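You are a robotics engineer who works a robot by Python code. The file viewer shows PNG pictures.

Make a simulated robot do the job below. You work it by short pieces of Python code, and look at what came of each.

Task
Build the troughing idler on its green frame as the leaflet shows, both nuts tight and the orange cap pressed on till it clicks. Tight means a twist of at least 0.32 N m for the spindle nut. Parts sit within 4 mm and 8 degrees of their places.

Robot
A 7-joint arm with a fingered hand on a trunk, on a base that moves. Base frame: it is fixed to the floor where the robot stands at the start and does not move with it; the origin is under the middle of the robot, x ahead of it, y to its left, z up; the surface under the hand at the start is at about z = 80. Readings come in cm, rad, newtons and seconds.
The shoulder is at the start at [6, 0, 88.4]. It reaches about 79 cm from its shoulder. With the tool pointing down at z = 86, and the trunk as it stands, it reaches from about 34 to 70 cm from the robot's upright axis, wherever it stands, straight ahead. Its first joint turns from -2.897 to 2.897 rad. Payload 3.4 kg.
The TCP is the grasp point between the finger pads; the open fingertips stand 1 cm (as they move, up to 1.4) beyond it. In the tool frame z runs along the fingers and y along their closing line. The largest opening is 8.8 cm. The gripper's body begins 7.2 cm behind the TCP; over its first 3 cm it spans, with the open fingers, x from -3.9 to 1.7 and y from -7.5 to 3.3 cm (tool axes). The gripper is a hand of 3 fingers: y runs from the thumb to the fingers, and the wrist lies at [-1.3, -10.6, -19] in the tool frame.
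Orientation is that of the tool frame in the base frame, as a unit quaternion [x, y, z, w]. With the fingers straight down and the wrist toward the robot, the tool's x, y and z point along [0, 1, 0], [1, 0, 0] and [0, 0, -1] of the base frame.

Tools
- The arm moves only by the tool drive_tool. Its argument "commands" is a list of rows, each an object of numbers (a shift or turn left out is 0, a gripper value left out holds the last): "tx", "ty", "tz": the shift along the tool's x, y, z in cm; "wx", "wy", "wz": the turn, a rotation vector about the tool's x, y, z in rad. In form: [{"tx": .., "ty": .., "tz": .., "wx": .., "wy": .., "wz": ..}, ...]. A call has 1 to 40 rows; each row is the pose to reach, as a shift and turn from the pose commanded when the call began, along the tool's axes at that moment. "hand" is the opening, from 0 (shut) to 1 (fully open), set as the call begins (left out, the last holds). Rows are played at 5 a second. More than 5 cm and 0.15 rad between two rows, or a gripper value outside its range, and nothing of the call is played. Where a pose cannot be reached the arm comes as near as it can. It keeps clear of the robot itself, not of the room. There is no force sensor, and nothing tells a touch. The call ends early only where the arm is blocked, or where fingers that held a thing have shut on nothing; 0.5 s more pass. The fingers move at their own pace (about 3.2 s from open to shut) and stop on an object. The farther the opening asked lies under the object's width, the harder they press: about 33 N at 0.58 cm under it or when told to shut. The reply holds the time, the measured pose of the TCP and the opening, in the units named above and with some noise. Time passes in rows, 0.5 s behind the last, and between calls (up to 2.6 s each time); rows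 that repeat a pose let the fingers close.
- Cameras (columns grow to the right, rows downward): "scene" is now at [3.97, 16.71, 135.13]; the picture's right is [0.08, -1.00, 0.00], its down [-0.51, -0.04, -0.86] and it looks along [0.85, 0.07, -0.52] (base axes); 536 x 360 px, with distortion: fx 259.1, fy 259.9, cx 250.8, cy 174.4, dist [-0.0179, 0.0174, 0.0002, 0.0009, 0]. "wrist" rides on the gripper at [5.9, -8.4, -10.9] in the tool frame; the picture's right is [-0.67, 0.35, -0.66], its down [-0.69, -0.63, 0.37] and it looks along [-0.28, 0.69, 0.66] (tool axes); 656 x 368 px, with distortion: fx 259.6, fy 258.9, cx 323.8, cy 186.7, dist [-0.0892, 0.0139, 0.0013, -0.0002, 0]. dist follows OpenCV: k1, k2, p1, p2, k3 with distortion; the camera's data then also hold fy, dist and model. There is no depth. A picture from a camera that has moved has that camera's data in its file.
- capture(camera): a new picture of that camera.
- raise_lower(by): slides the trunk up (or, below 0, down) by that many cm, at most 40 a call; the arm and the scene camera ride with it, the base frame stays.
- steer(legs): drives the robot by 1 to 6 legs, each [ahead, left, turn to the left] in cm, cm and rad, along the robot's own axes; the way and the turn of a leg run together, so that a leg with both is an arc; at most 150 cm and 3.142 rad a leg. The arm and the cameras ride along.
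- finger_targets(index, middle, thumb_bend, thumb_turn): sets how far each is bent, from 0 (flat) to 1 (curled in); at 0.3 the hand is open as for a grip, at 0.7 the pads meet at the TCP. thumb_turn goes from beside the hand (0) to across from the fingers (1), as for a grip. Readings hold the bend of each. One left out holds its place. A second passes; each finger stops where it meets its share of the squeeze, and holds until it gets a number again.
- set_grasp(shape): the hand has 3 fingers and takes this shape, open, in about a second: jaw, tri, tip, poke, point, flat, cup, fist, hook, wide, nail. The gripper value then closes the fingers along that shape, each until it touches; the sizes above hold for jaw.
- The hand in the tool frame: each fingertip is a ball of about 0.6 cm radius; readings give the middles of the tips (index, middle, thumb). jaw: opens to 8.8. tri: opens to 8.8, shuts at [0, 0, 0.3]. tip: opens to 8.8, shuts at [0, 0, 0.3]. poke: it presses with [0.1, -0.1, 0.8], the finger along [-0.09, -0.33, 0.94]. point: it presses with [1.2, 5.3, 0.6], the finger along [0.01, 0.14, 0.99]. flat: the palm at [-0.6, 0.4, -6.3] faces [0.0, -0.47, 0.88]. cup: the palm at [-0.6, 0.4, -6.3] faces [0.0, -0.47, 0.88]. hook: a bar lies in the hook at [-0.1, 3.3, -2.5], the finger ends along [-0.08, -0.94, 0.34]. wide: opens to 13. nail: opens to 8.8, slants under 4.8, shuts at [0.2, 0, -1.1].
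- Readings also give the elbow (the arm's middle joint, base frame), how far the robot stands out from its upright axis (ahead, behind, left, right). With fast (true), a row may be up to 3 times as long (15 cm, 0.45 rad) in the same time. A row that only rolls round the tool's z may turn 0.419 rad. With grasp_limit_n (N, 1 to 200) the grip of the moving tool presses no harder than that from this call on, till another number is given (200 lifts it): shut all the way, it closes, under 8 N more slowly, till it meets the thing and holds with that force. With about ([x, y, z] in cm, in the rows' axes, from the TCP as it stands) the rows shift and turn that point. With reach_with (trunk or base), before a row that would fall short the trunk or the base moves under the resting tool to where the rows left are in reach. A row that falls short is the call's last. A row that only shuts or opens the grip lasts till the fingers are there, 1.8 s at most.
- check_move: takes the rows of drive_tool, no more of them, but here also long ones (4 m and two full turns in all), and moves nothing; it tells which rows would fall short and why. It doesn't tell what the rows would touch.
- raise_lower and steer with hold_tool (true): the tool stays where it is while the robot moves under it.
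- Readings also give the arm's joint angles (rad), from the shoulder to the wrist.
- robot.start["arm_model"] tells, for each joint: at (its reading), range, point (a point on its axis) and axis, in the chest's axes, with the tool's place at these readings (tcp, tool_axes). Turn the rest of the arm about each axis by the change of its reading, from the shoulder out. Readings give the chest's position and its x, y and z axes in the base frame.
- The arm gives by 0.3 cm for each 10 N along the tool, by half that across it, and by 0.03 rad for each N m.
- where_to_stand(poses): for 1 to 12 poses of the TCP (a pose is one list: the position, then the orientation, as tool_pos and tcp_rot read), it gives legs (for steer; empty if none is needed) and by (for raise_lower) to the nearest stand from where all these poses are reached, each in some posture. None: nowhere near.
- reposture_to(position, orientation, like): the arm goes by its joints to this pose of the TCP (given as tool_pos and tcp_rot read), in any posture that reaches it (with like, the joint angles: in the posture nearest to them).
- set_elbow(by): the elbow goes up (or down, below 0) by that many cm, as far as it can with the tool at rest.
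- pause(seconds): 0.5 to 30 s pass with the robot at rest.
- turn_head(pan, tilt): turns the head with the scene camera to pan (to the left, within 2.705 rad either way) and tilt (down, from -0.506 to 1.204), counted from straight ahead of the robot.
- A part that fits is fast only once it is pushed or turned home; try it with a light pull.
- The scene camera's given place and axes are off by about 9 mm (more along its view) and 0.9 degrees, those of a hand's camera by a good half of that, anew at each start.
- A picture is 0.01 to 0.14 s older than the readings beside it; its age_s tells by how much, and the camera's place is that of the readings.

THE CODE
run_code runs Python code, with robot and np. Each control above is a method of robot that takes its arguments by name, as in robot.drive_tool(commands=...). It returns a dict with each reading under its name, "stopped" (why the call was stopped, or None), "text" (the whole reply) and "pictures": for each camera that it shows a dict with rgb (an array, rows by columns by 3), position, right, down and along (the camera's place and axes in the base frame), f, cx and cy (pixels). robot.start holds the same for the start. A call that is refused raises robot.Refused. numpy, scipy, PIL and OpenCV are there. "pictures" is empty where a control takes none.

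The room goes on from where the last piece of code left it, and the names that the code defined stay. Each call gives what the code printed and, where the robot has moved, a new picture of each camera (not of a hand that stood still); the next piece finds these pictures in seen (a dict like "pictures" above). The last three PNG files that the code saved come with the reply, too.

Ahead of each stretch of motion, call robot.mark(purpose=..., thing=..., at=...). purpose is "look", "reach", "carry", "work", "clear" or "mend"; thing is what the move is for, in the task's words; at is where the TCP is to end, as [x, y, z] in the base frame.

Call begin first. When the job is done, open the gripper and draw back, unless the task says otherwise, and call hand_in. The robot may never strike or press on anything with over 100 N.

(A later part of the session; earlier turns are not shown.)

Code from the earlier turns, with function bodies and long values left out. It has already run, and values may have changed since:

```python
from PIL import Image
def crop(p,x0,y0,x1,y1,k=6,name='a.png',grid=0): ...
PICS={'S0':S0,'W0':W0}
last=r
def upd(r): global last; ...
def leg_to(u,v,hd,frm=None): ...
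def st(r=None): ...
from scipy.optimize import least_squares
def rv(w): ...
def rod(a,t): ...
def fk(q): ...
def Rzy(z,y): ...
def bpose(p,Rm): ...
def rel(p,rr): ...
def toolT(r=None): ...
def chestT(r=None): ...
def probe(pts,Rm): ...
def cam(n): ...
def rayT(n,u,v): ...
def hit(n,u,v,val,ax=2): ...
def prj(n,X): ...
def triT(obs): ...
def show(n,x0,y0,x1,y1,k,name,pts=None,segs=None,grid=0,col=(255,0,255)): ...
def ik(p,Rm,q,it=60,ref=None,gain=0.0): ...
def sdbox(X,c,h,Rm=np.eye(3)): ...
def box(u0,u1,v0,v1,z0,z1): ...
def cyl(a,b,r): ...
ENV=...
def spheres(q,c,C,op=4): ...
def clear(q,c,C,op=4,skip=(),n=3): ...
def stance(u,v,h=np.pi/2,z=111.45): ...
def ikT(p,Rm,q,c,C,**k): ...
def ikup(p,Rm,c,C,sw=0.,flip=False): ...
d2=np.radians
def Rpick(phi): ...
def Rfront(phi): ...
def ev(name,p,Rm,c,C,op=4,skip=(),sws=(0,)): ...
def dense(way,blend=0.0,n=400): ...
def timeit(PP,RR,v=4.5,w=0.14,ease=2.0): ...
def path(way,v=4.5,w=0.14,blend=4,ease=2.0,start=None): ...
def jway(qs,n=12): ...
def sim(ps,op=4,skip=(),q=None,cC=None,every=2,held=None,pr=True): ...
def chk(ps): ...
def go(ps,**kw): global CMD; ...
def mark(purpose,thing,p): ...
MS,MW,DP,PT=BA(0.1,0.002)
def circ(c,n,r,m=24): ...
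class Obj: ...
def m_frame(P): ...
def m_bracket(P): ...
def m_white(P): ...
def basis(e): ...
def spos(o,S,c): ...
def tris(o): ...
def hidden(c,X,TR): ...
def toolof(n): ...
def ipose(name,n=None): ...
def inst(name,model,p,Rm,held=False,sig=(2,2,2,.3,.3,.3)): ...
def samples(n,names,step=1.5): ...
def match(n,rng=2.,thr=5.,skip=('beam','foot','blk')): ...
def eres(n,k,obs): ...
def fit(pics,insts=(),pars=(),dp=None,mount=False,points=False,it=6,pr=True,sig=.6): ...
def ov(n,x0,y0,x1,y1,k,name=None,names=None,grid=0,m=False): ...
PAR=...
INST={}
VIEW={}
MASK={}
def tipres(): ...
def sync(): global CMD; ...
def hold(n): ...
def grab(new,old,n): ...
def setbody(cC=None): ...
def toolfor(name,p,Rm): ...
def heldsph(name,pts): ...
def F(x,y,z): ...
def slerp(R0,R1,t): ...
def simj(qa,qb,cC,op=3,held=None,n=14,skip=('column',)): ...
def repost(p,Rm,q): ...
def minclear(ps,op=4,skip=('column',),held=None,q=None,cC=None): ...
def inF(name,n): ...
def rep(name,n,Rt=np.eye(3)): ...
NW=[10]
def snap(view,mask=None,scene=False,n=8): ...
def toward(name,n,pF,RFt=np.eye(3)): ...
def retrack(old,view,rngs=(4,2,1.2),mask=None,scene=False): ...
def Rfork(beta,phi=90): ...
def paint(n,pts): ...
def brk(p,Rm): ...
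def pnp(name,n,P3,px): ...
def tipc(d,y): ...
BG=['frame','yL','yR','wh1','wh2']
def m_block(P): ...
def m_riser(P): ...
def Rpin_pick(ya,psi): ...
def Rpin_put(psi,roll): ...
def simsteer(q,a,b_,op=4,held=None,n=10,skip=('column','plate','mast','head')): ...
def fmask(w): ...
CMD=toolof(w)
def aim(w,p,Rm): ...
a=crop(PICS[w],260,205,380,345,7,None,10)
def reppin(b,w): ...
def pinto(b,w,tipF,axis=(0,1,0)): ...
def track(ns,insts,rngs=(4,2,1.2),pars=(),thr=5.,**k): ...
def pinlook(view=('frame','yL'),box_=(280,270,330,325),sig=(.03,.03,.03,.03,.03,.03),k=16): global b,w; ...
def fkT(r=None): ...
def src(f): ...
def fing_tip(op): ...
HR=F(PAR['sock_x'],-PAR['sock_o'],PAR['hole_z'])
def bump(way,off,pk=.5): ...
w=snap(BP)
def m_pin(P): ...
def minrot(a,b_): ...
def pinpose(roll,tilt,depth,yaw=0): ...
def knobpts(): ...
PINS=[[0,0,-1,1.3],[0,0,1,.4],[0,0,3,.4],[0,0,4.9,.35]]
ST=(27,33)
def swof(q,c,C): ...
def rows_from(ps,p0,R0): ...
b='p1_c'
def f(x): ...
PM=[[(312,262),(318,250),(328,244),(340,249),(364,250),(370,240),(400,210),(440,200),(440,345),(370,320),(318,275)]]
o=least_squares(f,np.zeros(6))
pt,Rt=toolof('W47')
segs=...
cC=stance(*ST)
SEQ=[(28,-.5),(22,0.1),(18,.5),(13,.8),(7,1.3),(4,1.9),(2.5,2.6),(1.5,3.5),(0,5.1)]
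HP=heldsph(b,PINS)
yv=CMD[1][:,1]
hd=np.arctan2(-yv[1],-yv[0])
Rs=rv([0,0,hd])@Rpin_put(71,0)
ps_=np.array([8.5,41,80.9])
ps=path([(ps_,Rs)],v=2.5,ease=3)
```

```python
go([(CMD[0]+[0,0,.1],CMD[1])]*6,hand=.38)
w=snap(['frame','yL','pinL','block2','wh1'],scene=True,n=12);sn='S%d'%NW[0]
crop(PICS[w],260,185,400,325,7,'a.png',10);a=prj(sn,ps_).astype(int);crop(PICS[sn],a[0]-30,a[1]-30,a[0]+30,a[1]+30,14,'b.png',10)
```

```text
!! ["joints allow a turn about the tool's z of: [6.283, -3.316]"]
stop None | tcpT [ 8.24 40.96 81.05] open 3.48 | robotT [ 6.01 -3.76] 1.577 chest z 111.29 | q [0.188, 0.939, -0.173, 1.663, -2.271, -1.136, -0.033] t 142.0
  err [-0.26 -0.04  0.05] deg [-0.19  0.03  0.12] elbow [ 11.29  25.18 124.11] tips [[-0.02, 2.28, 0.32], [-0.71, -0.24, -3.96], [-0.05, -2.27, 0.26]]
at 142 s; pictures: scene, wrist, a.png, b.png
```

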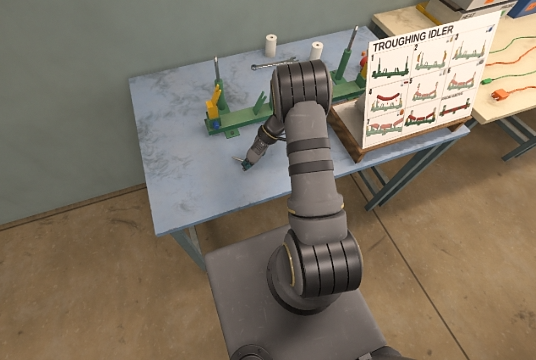

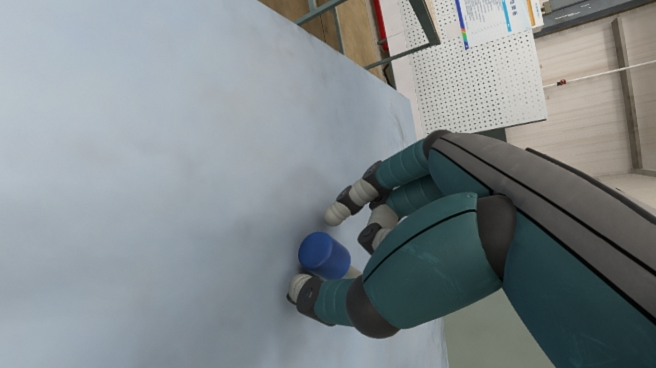

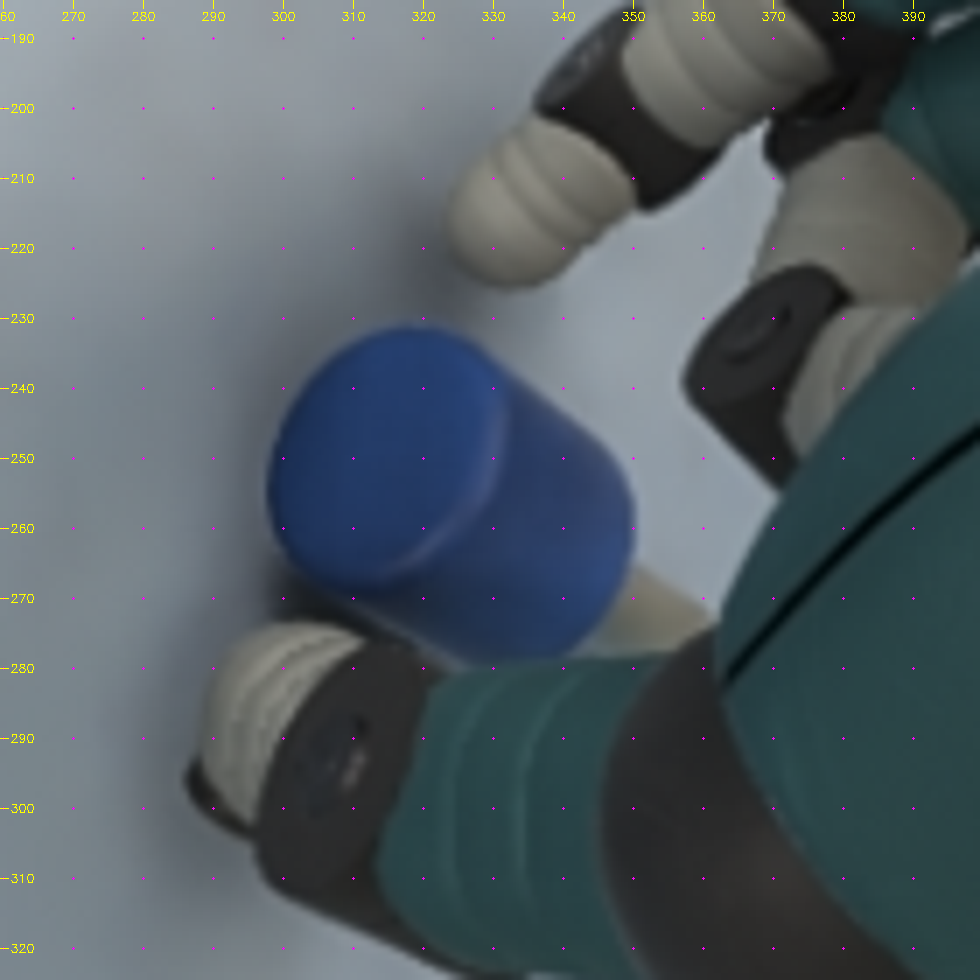

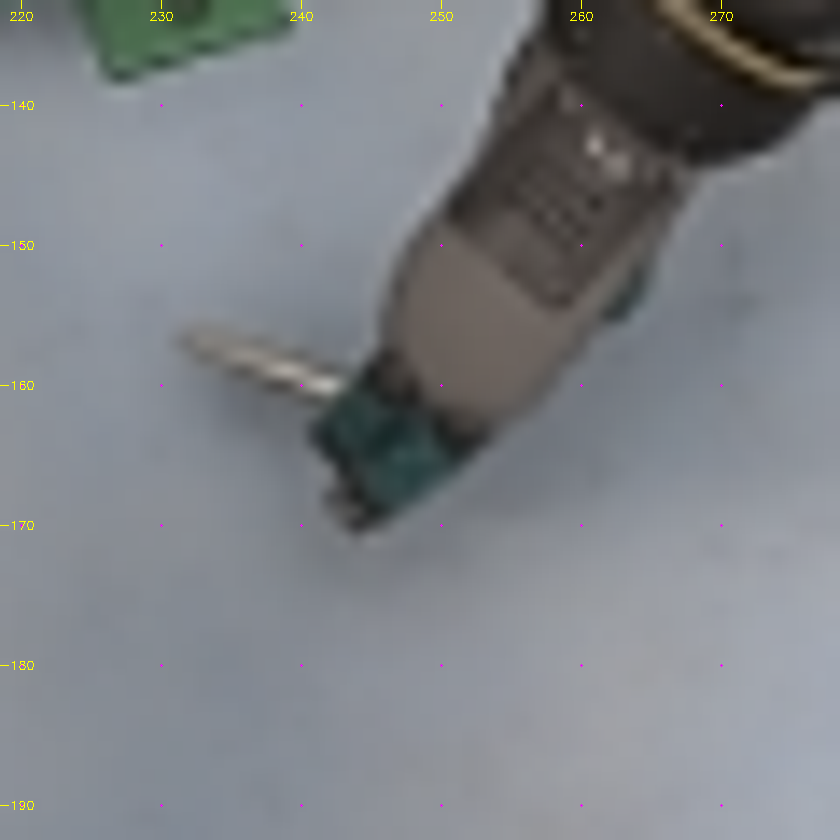

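```python
MASK[sn]=[[(240,163),(246,150),(257,130),(272,110),(272,60),(330,60),(360,300),(280,300),(280,150),(255,163),(244,172)]]
track([sn],[],(3,2,1.2))
pt,Rt=toolof(w);inst('p1_d','pin',[-1.2,-.3,.3],Rzy([-.9,.25,.33],[0,1,0]),True,sig=(.5,.5,.5,.3,.3,.3));b='p1_d'
def f(x):
    INST[b]['x'][:]=x;p,Rm=ipose(b,w);p2,R2=ipose(b,sn);a=np.linspace(0,6.28,60);E=prj(w,p+np.c_[.985*np.cos(a),.985*np.sin(a),-2+0*a]@Rm.T);E2=prj(w,p+np.c_[.985*np.cos(a),.985*np.sin(a),0*a]@Rm.T)
    return np.r_[E.min(0)-[297.7,231],E.max(0)-[332.5,268],E2.max(0)[0]-350.3,(prj(sn,p2+R2[:,2]*5.1)-[231,156.5])*.5,x*.05]
o=least_squares(f,np.zeros(6));print(f(o.x).round(1));reppin(b,w)
VIEW[w]=[b];track([w],[b],(2,1.2,1.2),thr=2.5);reppin(b,w);print(DP[w]);ov(w,260,185,400,325,7,'a.png',m=True)
```

```text
S50/frame n156 0.12; S50/yL n13 0.23; S50/pinL n12 0.67; S50/wh1 n37 0.19;
[ 0.1 -0.2  0.   0.1 -0.1 -0.2 -0.4 -0.   0.   0.  -0.   0.   0. ]
shoulder [-24.69 -17.41   0.89] tip [-28.16 -14.08   0.84] axis [-0.72  0.69 -0.01] | in hand [-0.46 -0.18  0.37] [-0.91  0.25  0.32]
W50/p1_d n58 0.17;
p1_d [-1.35  0.04  0.51] rot [-4.65 -0.65 -1.33] sd [0.06 0.08 0.1  3.45 0.95 1.35]
W50/p1_d n51 0.12;
p1_d [-1.34  0.04  0.51] rot [ 5.94 -3.65 -5.86] sd [0.06 0.08 0.1  3.32 0.93 1.39]
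shoulder [-24.51 -17.57   1.06] tip [-28.2  -14.48   1.08] axis [-0.77  0.64  0.  ] | in hand [-0.3  -0.32  0.16] [-0.9   0.31  0.3 ]
[ 0.  0.  0.  0.  0. -0.]
at 142 s; pictures: a.png
```

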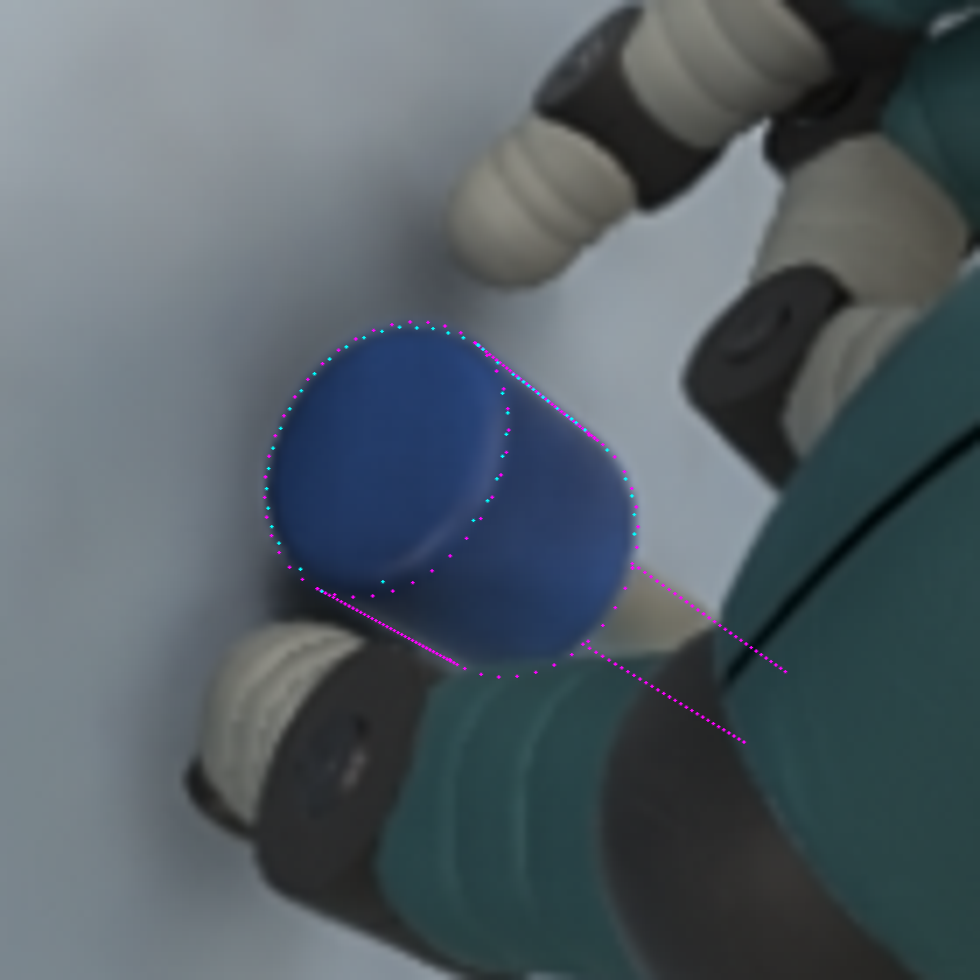

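```python
print([ (k,(lambda a:(a[0]-1.15*a[1][:,2],a[1][:,2]))(ipose(k))) for k in ('p2_35','p2_n','p2_40')])
sh=pt+Rt@[-1.42,.07,.62];ax=Rt@[-.905,.28,.31];ax[2]=0;ax/=np.linalg.norm(ax);sh[2]=81.0;print(sh,ax)
Rg=rv([0,0,np.arctan2(-ax[0],ax[1])])@Rpin_put(64,0);gp=sh-.85*ax-Rg@[.05,0,.32];print(gp,pt)
inst('p1_e','pin',sh,Rzy(ax,[0,0,1]),False,sig=(.3,.3,.05,.01,.01,.1))
go(path([(gp+[0.05,0,-.02],Rg)],v=.6,w=.1))
w=snap(['p1_e'],n=12);grab('p1_f','p1_e',w);b='p1_f';VIEW[w]=[b];reppin(b,w);track([w],[b],(4,2,1.2,1.2),thr=2.5);reppin(b,w)
Image.fromarray(np.hstack([crop(PICS[w],275,195,385,325,6,None,10),ov(w,275,195,385,325,6,m=True)])).save('a.png')
```

```text
[('p2_35', (array([-0.13, -0.01,  0.26]), array([-0.56, -0.13,  0.82]))), ('p2_n', (array([-0.18,  0.01,  0.34]), array([-0.56, -0.  ,  0.83]))), ('p2_40', (array([-0.08, -0.17,  0.09]), array([-0.57,  0.02,  0.82])))]
[ 7.38 42.28 81.  ] [-0.74  0.67  0.  ]
[ 8.08 41.65 81.31] [ 8.25 41.   81.12]
!! ["joints allow a turn about the tool's z of: [6.283, -2.967]"]
stop None | tcpT [ 7.98 41.67 81.31] open 3.48 | robotT [ 6.01 -3.76] 1.577 chest z 111.29 | q [0.209, 1.009, -0.147, 1.531, -2.379, -1.264, -0.23] t 143.5
  err [-0.15  0.03  0.02] deg [-0.01 -0.07  0.18] elbow [ 11.79  25.66 122.41] tips [[-0.02, 2.28, 0.32], [-0.71, -0.24, -3.96], [-0.05, -2.27, 0.26]]
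shoulder [-24.59 -17.49   0.99] tip [-28.18 -14.28   0.99] axis [-0.74  0.67  0.  ] | in hand [ 0.32 -0.03  0.28] [-0.9  -0.    0.44]
W51/p1_f n77 0.25;
p1_f [-0.68  0.01  0.79] rot [-8.42 -0.64  2.73] sd [ 0.03  0.03  0.05 10.95  0.48  5.48]
W51/p1_f n77 0.21;
p1_f [-0.69  0.01  0.81] rot [-6.03 -0.79  1.79] sd [0.03 0.04 0.05 2.88 0.49 1.79]
shoulder [-24.61 -17.53   0.96] tip [-28.25 -14.39   1.03] axis [-0.76  0.65  0.01] | in hand [ 0.35 -0.    0.32] [-0.91  0.01  0.42]
at 143 s; pictures: scene, wrist, a.png
```

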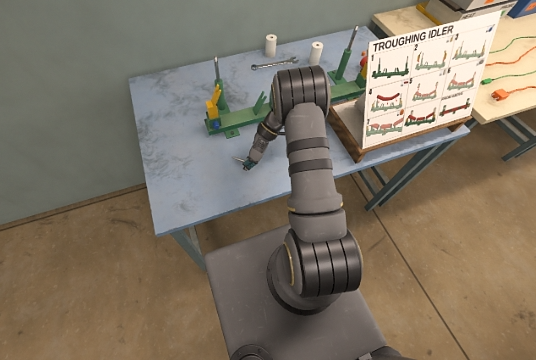

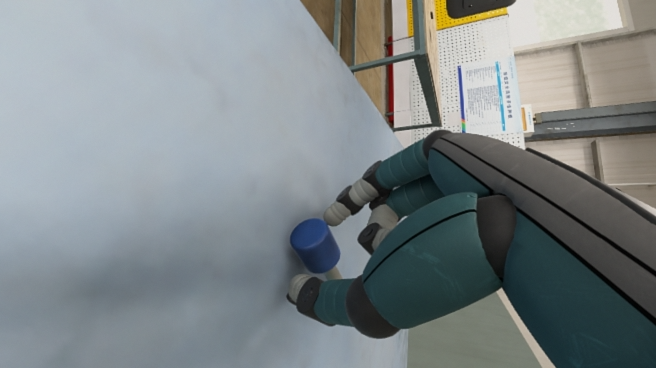

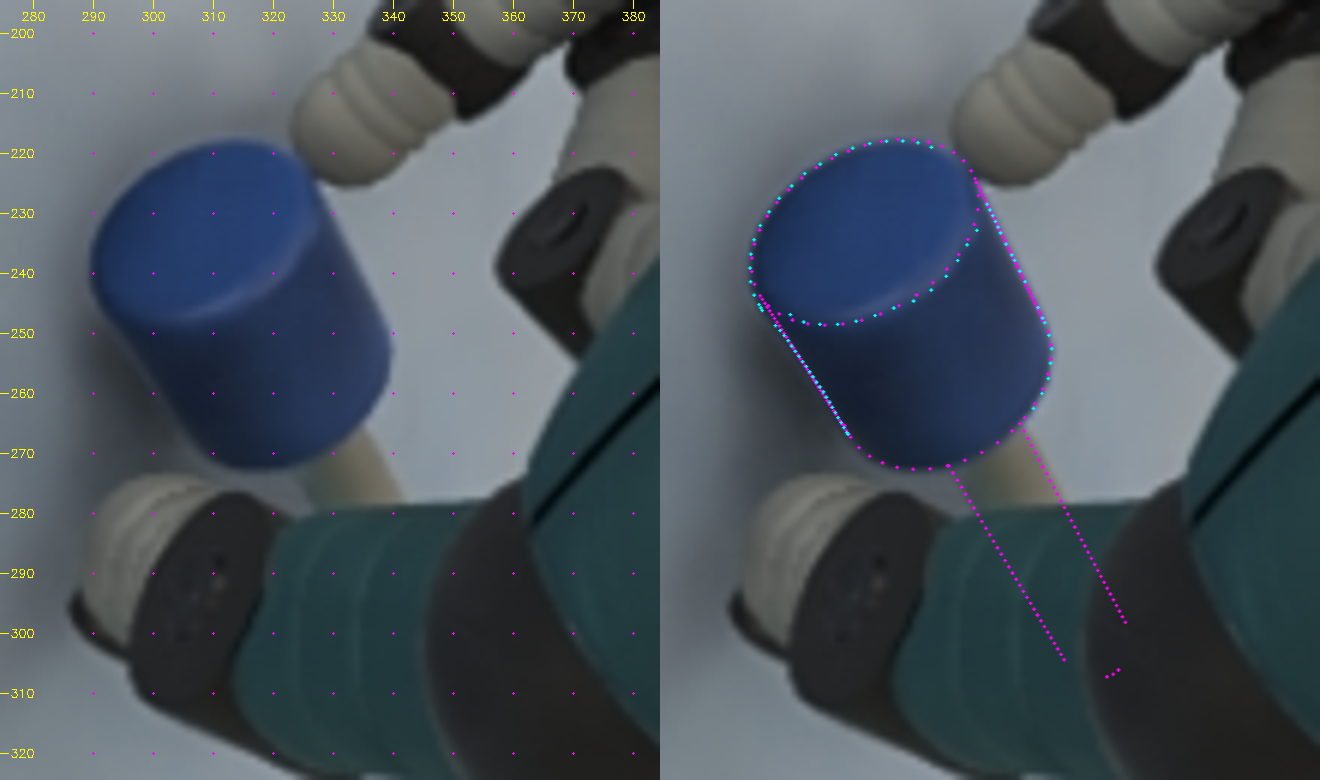

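```python
go([(CMD[0]+[0,0,-.16],CMD[1])]*10,hand=0,grasp_limit_n=7)
PM=None
pinlook((),(275,195,385,325),sig=(.1,.1,.1,.05,.05,.05),k=6)
```

```text
!! ["joints allow a turn about the tool's z of: [6.283, -2.967]"]
stop None | tcpT [ 8.08 41.6  81.17] open 1.35 | robotT [ 6.01 -3.76] 1.577 chest z 111.29 | q [0.208, 1.011, -0.147, 1.531, -2.377, -1.26, -0.232] t 145.6
  err [-0.05 -0.04  0.04] deg [-0.01 -0.07  0.18] elbow [ 11.68  25.96 122.36] tips [[0.0, 1.28, 0.44], [-0.74, -0.35, -4.66], [-0.03, -1.4, 0.3]]
W52/p1_52 n45 0.18;
p1_52 [-0.72  0.13  0.69] rot [ 0.05 -0.67  0.13] sd [0.03 0.05 0.05 2.61 0.79 1.33]
shoulder [-24.7  -17.65   0.9 ] tip [-28.34 -14.49   1.02] axis [-0.76  0.66  0.03] | in hand [0.32 0.12 0.21] [-0.91  0.01  0.41]
at 146 s; pictures: scene, wrist, a.png
```

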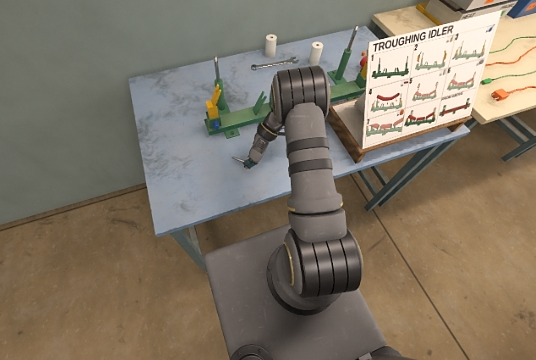

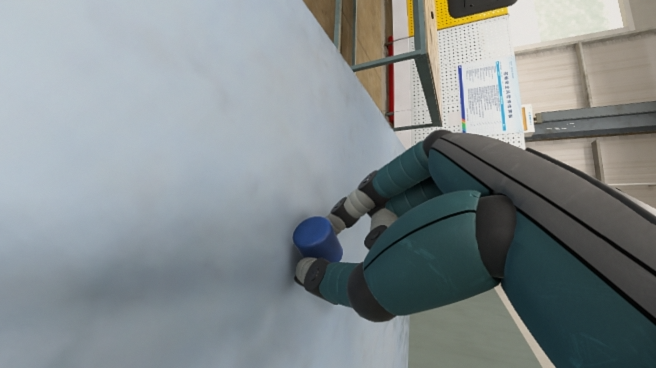

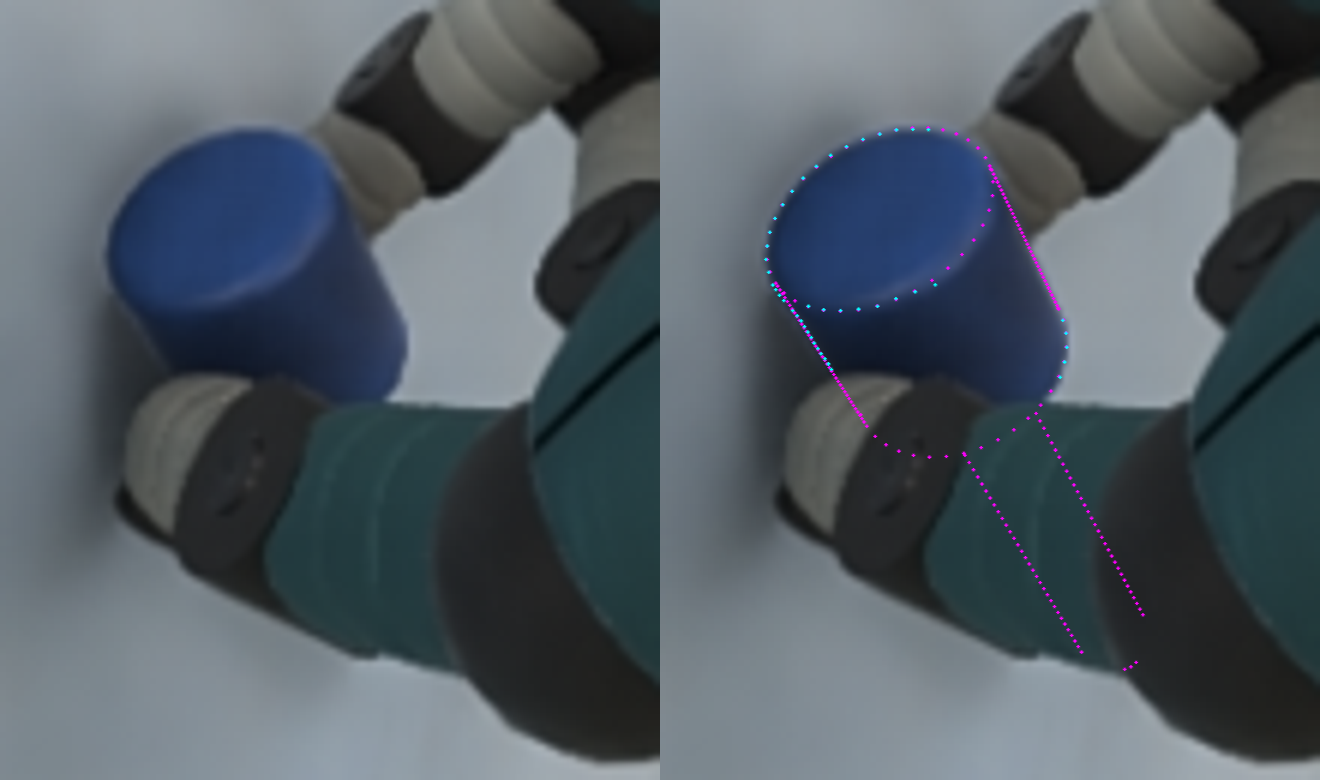

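```python
mark('carry','right blue pin',HR-[0,.8,0]);w52=w
Rtr0=rv([0,0,d2(35)])@Rpin_put(68,6)
ps=path([(CMD[0]+[0,0,4],CMD[1]),([9.1,40.5,97.8],Rtr0)],v=3,ease=3);print(minclear(ps,1.4))
go(ps)
PM=[[(293,278),(295,264),(302,257),(322,257),(332,261),(362,261),(370,240),(400,210),(440,200),(440,345),(370,322),(335,305),(300,288)]]
def pinlook2(view,smask=None,sig=(.05,.05,.05,.03,.03,.03)):
    global b,w,sn
    old=b;b='p1_%d'%(NW[0]+1);inst(b,'pin',*ipose(old),True,sig=sig)
    w=snap([b]+list(view),PM,n=16,scene=True);sn='S%d'%NW[0];track([w],[b],(3,2,1.2),thr=2.5);reppin(b,w)
    a=prj(sn,ipose(b,w)[0]).astype(int);a=np.clip(a,25,[511,335])
    Image.fromarray(np.hstack([ov(w,280,200,380,300,7,m=True),crop(PICS[sn],a[0]-25,a[1]-25,a[0]+25,a[1]+25,14,None,10)])).save('a.png')
pinlook2(['frame','yL','pinL','wh1'])
```

```text
{'arm': (1.1, 'table', 'tip', 0), 'held': (99,), 'e': np.float64(0.0), 'dq': np.float64(0.1), 'q': array([ 0.11,  0.43, -0.26,  1.82, -2.43, -1.31,  0.11])}
!! ["joints allow a turn about the tool's z of: [1.92, -3.142]"]
stop None | tcpT [ 9.02 40.27 97.9 ] open 1.34 | robotT [ 6.01 -3.76] 1.577 chest z 111.29 | q [0.098, 0.429, -0.278, 1.833, -2.429, -1.306, 0.108] t 147.7
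  err [-0.08 -0.23  0.1 ] deg [ 0.01 -0.18 -0.16] elbow [  8.41  16.45 133.65] tips [[0.0, 1.28, 0.44], [-0.69, -0.16, -4.89], [-0.03, -1.4, 0.3]]
W53/p1_53 n71 0.33; W53/frame n16 0.18; W53/pinL n28 0.77;
p1_53 [-0.69  0.08  0.68] rot [-0.01  1.91 -0.06] sd [0.02 0.03 0.03 1.57 0.44 0.87]
shoulder [-23.51 -18.87  17.38] tip [-26.28 -14.95  17.01] axis [-0.57  0.81 -0.08] | in hand [0.34 0.07 0.17] [-0.9   0.01  0.44]
at 148 s; pictures: scene, wrist, a.png
```

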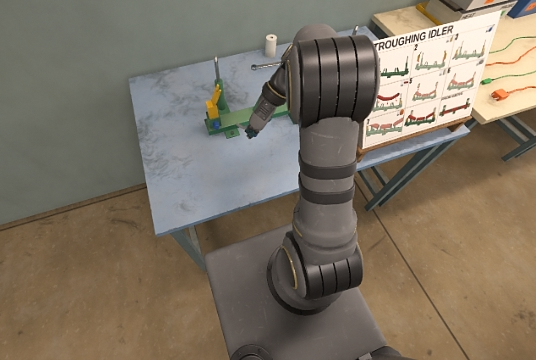

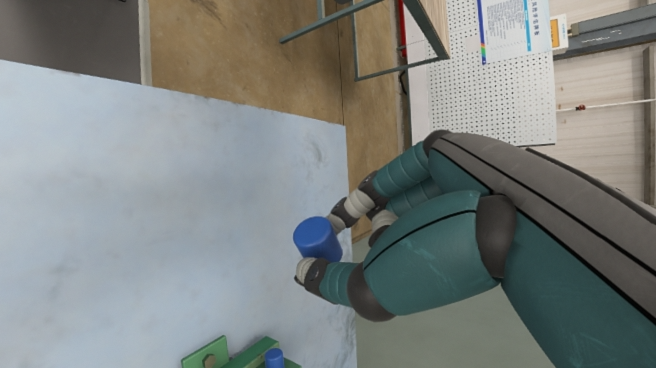

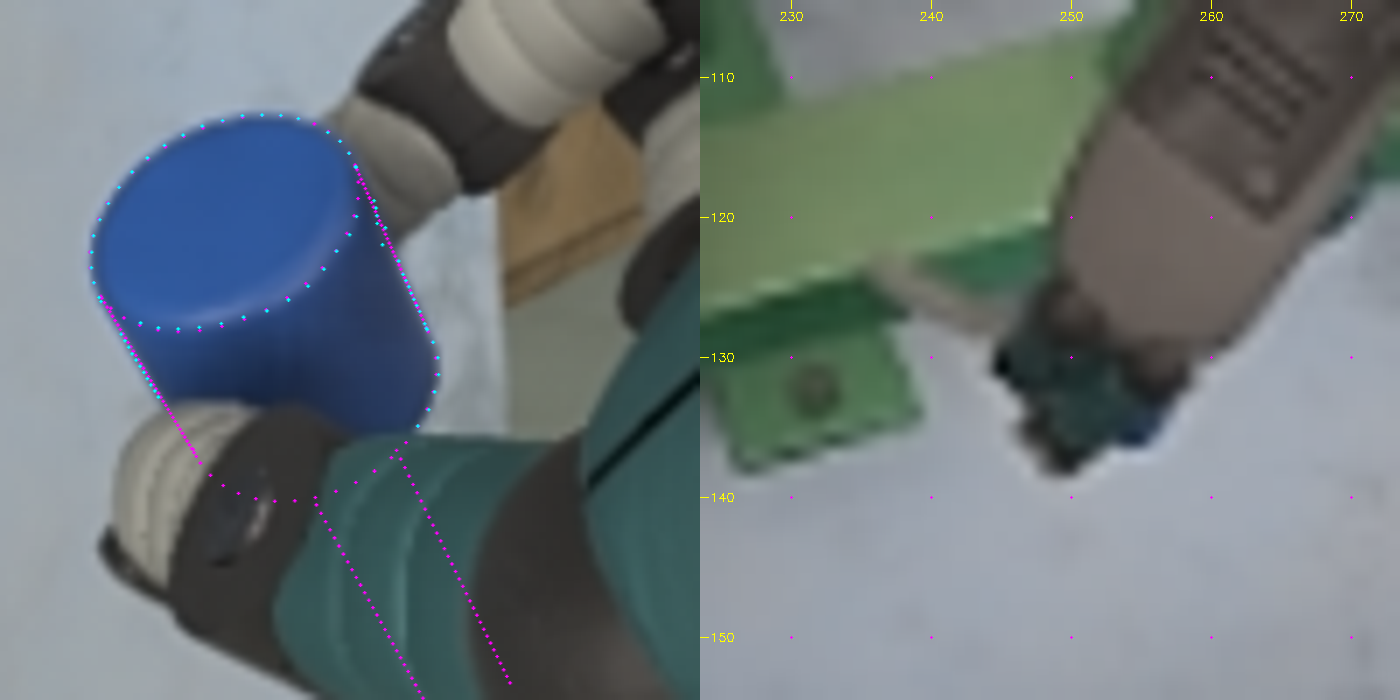

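```python
def bluem(n):
    im=PICS[n]['rgb'][205:270,285:350].astype(float);return np.clip(((im[...,2]-im[...,0])/(im.sum(-1)+1)-.08)/.12,0,1)
def moms(n):
    m=bluem(n);y,x=np.mgrid[:m.shape[0],:m.shape[1]];return np.array([m.sum(),(m*x).sum()/m.sum(),(m*y).sum()/m.sum()])
print(moms(w52),moms(w));w53=w
MASK[sn]=[[(244,129),(249,119),(262,92),(290,50),(300,25),(390,30),(380,300),(270,300),(300,130),(262,130),(256,138),(248,140)]]
VIEW[w]=[b]
track([w,sn],[b],(2,1.2,1.2),thr=2.5);reppin(b,w)
ov(sn,225,105,275,155,14,'a.png',m=True)
HP=heldsph(b,PINS);print(simsteer(np.array(last['joint angles']),(6,-3.8),ST,1.4,HP))
```

```text
[1685.39   33.23   35.91] [1683.13   33.02   35.35]
W53/p1_53 n72 0.33; S53/p1_53 n9 0.20; S53/frame n68 0.16; S53/yL n13 0.25; S53/pinL n15 0.48; S53/wh1 n39 0.22;
p1_53 [-0.69  0.07  0.67] rot [0.14 1.7  0.26] sd [0.02 0.02 0.03 1.57 0.44 0.85]
W53/p1_53 n74 0.31; S53/p1_53 n9 0.20; S53/frame n68 0.16; S53/yL n13 0.25; S53/pinL n15 0.48; S53/wh1 n39 0.21;
p1_53 [-0.69  0.07  0.67] rot [0.14 1.7  0.25] sd [0.02 0.02 0.03 1.57 0.44 0.85]
shoulder [-23.49 -18.79  17.49] tip [-26.24 -14.85  17.14] axis [-0.57  0.82 -0.07] | in hand [0.35 0.06 0.16] [-0.9   0.01  0.44]
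((6.1, 'forkL', 'tip', np.float64(0.5)), (5.6, 'forkL', np.float64(0.5)))
at 148 s; pictures: a.png
```

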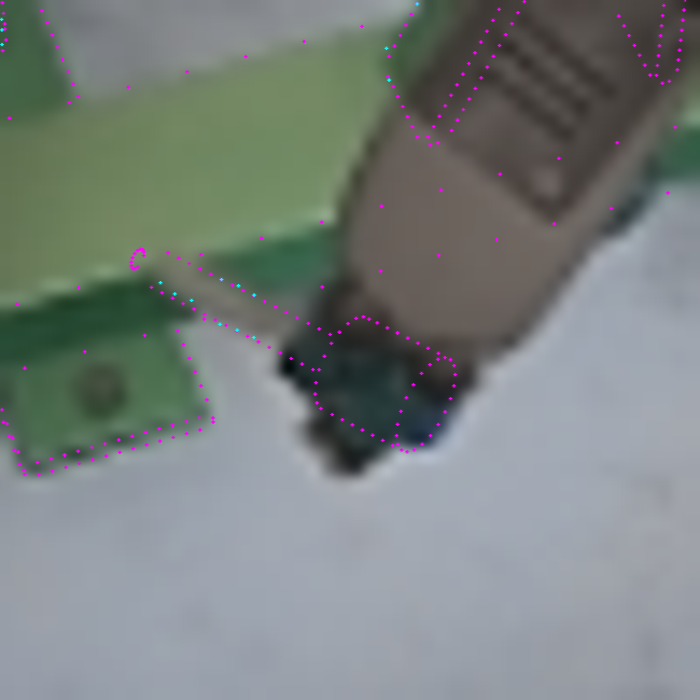

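```python
def pinpose(roll,tilt,depth,yaw=0):
    ph,Rh=ipose(b);R0_=Rpin_put(64,roll);R0_=minrot(R0_@Rh[:,2],[0,1,0])@R0_
    Rt=rv([0,0,d2(yaw)])@rv([-d2(tilt),0,0]);Rm=Rt@R0_;ax=Rt@[0,1,0]
    tip=HR+ax*depth;return tip-Rm@(ph+Rh[:,2]*PAR['p_L2']),Rm
ST=(27.5,34.3);cC=stance(*ST);qa=np.array(last['joint angles']);print(simsteer(qa,(6,-3.8),ST,1.4,HP))
setbody(cC);p_,R_,_,_=fk(qa);ptr=cC[0]+cC[1]@p_;Rtr=cC[1]@R_
ph_,Rh_=pinpose(6,25,-.6);R15=pinpose(6,20,0)[1]
way=[([47,56.5,96],slerp(Rtr,R15,.7)),([56,51.8,91.5],R15),(ph_+[0,-.3,1.5],Rh_)]
psC=path(way,v=3,start=(ptr,Rtr))
for sw in (None,.3):
    q_=qa if sw is None else ikup(ptr,Rtr,*cC,sw,True)[0];print(sw,q_,swof(q_,*cC));m=minclear(psC,1.4,('column',),q=q_,cC=cC,held=HP);qe=m['q'];print(m,swof(qe,*cC))
    sim([pinpose(6,*a) for a in SEQ],1.4,('column','riser','sockR'),q=qe,cC=cC,every=1)
setbody()
```

```text
((6.1, 'forkL', 'tip', np.float64(0.5)), (5.6, 'forkL', np.float64(0.5)))
None [ 0.1   0.43 -0.28  1.83 -2.43 -1.31  0.11] (np.float64(0.11499842207797384), array([ 29.88,  54.05, 133.78]))
{'arm': (1.4, 'leaf', 'hand0', 12), 'held': (0.6, 'sockR', 14), 'e': np.float64(0.0), 'dq': np.float64(0.15), 'q': array([ 0.8 ,  0.85, -0.66,  1.6 , -2.58, -1.46, -0.14])} (np.float64(0.48103275580236043), array([ 44.36,  53.79, 126.57]))
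0 [62.01 52.05 88.55] [ 0.77  0.9  -0.66  1.57 -2.59 -1.45 -0.08] e0.0 dq0.05 [(2.8, 'yR', 'hand5'), (3.4, 'sup', 'cam')] 
1 [62.01 52.29 87.72] [ 0.83  0.89 -0.62  1.6  -2.53 -1.42 -0.18] e0.0 dq0.09 [(3.0, 'sup', 'cam'), (3.3, 'yR', 'hand5')] 
2 [62.01 52.51 87.22] [ 0.87  0.89 -0.6   1.61 -2.5  -1.4  -0.24] e0.0 dq0.06 [(2.8, 'leaf', 'hand0'), (2.9, 'sup', 'cam')] 
3 [62.01 52.64 86.69] [ 0.92  0.88 -0.57  1.63 -2.45 -1.39 -0.32] e0.0 dq0.08 [(1.6, 'leaf', 'fore'), (2.9, 'sup', 'hand0')] 
4 [62.01 53.01 86.1 ] [ 0.98  0.89 -0.53  1.64 -2.4  -1.39 -0.42] e0.0 dq0.10 [(0.4, 'leaf', 'fore'), (1.4, 'sup', 'hand0')] 
5 [62.01 53.57 85.81] [ 1.01  0.9  -0.51  1.64 -2.37 -1.39 -0.46] e0.0 dq0.04 [(-0.0, 'leaf', 'fore'), (1.0, 'sup', 'hand0')] 
6 [62.01 54.26 85.68] [ 1.01  0.9  -0.5   1.63 -2.35 -1.39 -0.47] e0.0 dq0.02 [(0.0, 'leaf', 'fore'), (1.1, 'sup', 'hand0')] 
7 [62.01 55.15 85.59] [ 1.01  0.91 -0.48  1.63 -2.34 -1.39 -0.47] e0.0 dq0.02 [(0.4, 'leaf', 'fore'), (1.4, 'sup', 'hand0')] 
8 [62.01 56.74 85.53] [ 1.01  0.91 -0.46  1.61 -2.31 -1.39 -0.46] e0.0 dq0.03 [(0.5, 'yR', 'fing'), (1.2, 'leaf', 'fore')] 
0.3 [-0.21  0.5  -0.66  1.83 -2.28 -1.4   0.01] (np.float64(0.2995640757373035), array([ 26.45,  55.37, 133.01]))
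{'arm': (1.4, 'leaf', 'hand0', 12), 'held': (0.6, 'sockR', 14), 'e': np.float64(0.0), 'dq': np.float64(0.15), 'q': array([ 0.65,  0.97, -0.89,  1.6 , -2.42, -1.54, -0.25])} (np.float64(0.6930997002269773), array([ 43.41,  56.8 , 124.48]))
0 [62.01 52.05 88.55] [ 0.63  1.01 -0.88  1.57 -2.41 -1.53 -0.2 ] e0.0 dq0.05 [(2.8, 'yR', 'hand5'), (3.4, 'sup', 'cam')] 
1 [62.01 52.29 87.72] [ 0.68  1.   -0.84  1.6  -2.36 -1.51 -0.28] e0.0 dq0.09 [(3.0, 'sup', 'cam'), (3.3, 'yR', 'hand5')] 
2 [62.01 52.51 87.22] [ 0.72  0.99 -0.82  1.61 -2.33 -1.49 -0.34] e0.0 dq0.06 [(2.8, 'leaf', 'hand0'), (2.9, 'sup', 'cam')] 
3 [62.01 52.64 86.69] [ 0.77  0.98 -0.79  1.63 -2.29 -1.49 -0.42] e0.0 dq0.08 [(1.8, 'leaf', 'hand0'), (2.9, 'sup', 'hand0')] 
4 [62.01 53.01 86.1 ] [ 0.83  0.98 -0.75  1.64 -2.24 -1.49 -0.51] e0.0 dq0.09 [(0.8, 'leaf', 'hand0'), (1.4, 'sup', 'hand0')] 
5 [62.01 53.57 85.81] [ 0.85  0.99 -0.73  1.64 -2.21 -1.49 -0.55] e0.0 dq0.04 [(0.7, 'leaf', 'hand0'), (1.0, 'sup', 'hand0')] 
6 [62.01 54.26 85.68] [ 0.86  0.99 -0.71  1.63 -2.19 -1.49 -0.56] e0.0 dq0.02 [(1.0, 'leaf', 'hand0'), (1.1, 'sup', 'hand0')] 
7 [62.01 55.15 85.59] [ 0.86  0.99 -0.7   1.63 -2.18 -1.49 -0.56] e0.0 dq0.02 [(1.4, 'sup', 'hand0'), (1.6, 'leaf', 'hand0')] 
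8 [62.01 56.74 85.53] [ 0.85  1.   -0.68  1.61 -2.15 -1.49 -0.54] e0.0 dq0.03 [(0.5, 'yR', 'fing'), (1.4, 'beam', 'tip')]
at 148 s; pictures: none, as the robot has not moved
```

```python
r=upd(robot.steer(legs=[leg_to(*ST,np.pi/2)]));st();sync();setbody()
pinlook2(BG+['pinL']);print(DP[w],moms(w))
VIEW[sn]=BG;ov(sn,0,0,536,360,3,'b.png')
```

```text
stop None | tcpT [31.42 78.08 97.9 ] open 1.34 | robotT [28.4  34.16] 1.569 chest z 111.39 | q [0.098, 0.429, -0.278, 1.833, -2.429, -1.307, 0.108] t 150.4
W54/p1_54 n67 0.26; W54/frame n588 0.16; W54/yL n98 0.19; W54/pinL n17 1.32;
p1_54 [-0.68  0.06  0.66] rot [-0.01  0.07 -0.03] sd [0.02 0.03 0.03 1.56 0.44 0.89]
shoulder [-1.11 18.94 17.52] tip [-3.85 22.89 17.15] axis [-0.57  0.82 -0.07] | in hand [0.35 0.05 0.15] [-0.9   0.01  0.44]
[ 0.05  0.03 -0.02 -0.   -0.    0.  ] [1665.23   32.78   35.12]
at 150 s; pictures: scene, wrist, a.png, b.png
```

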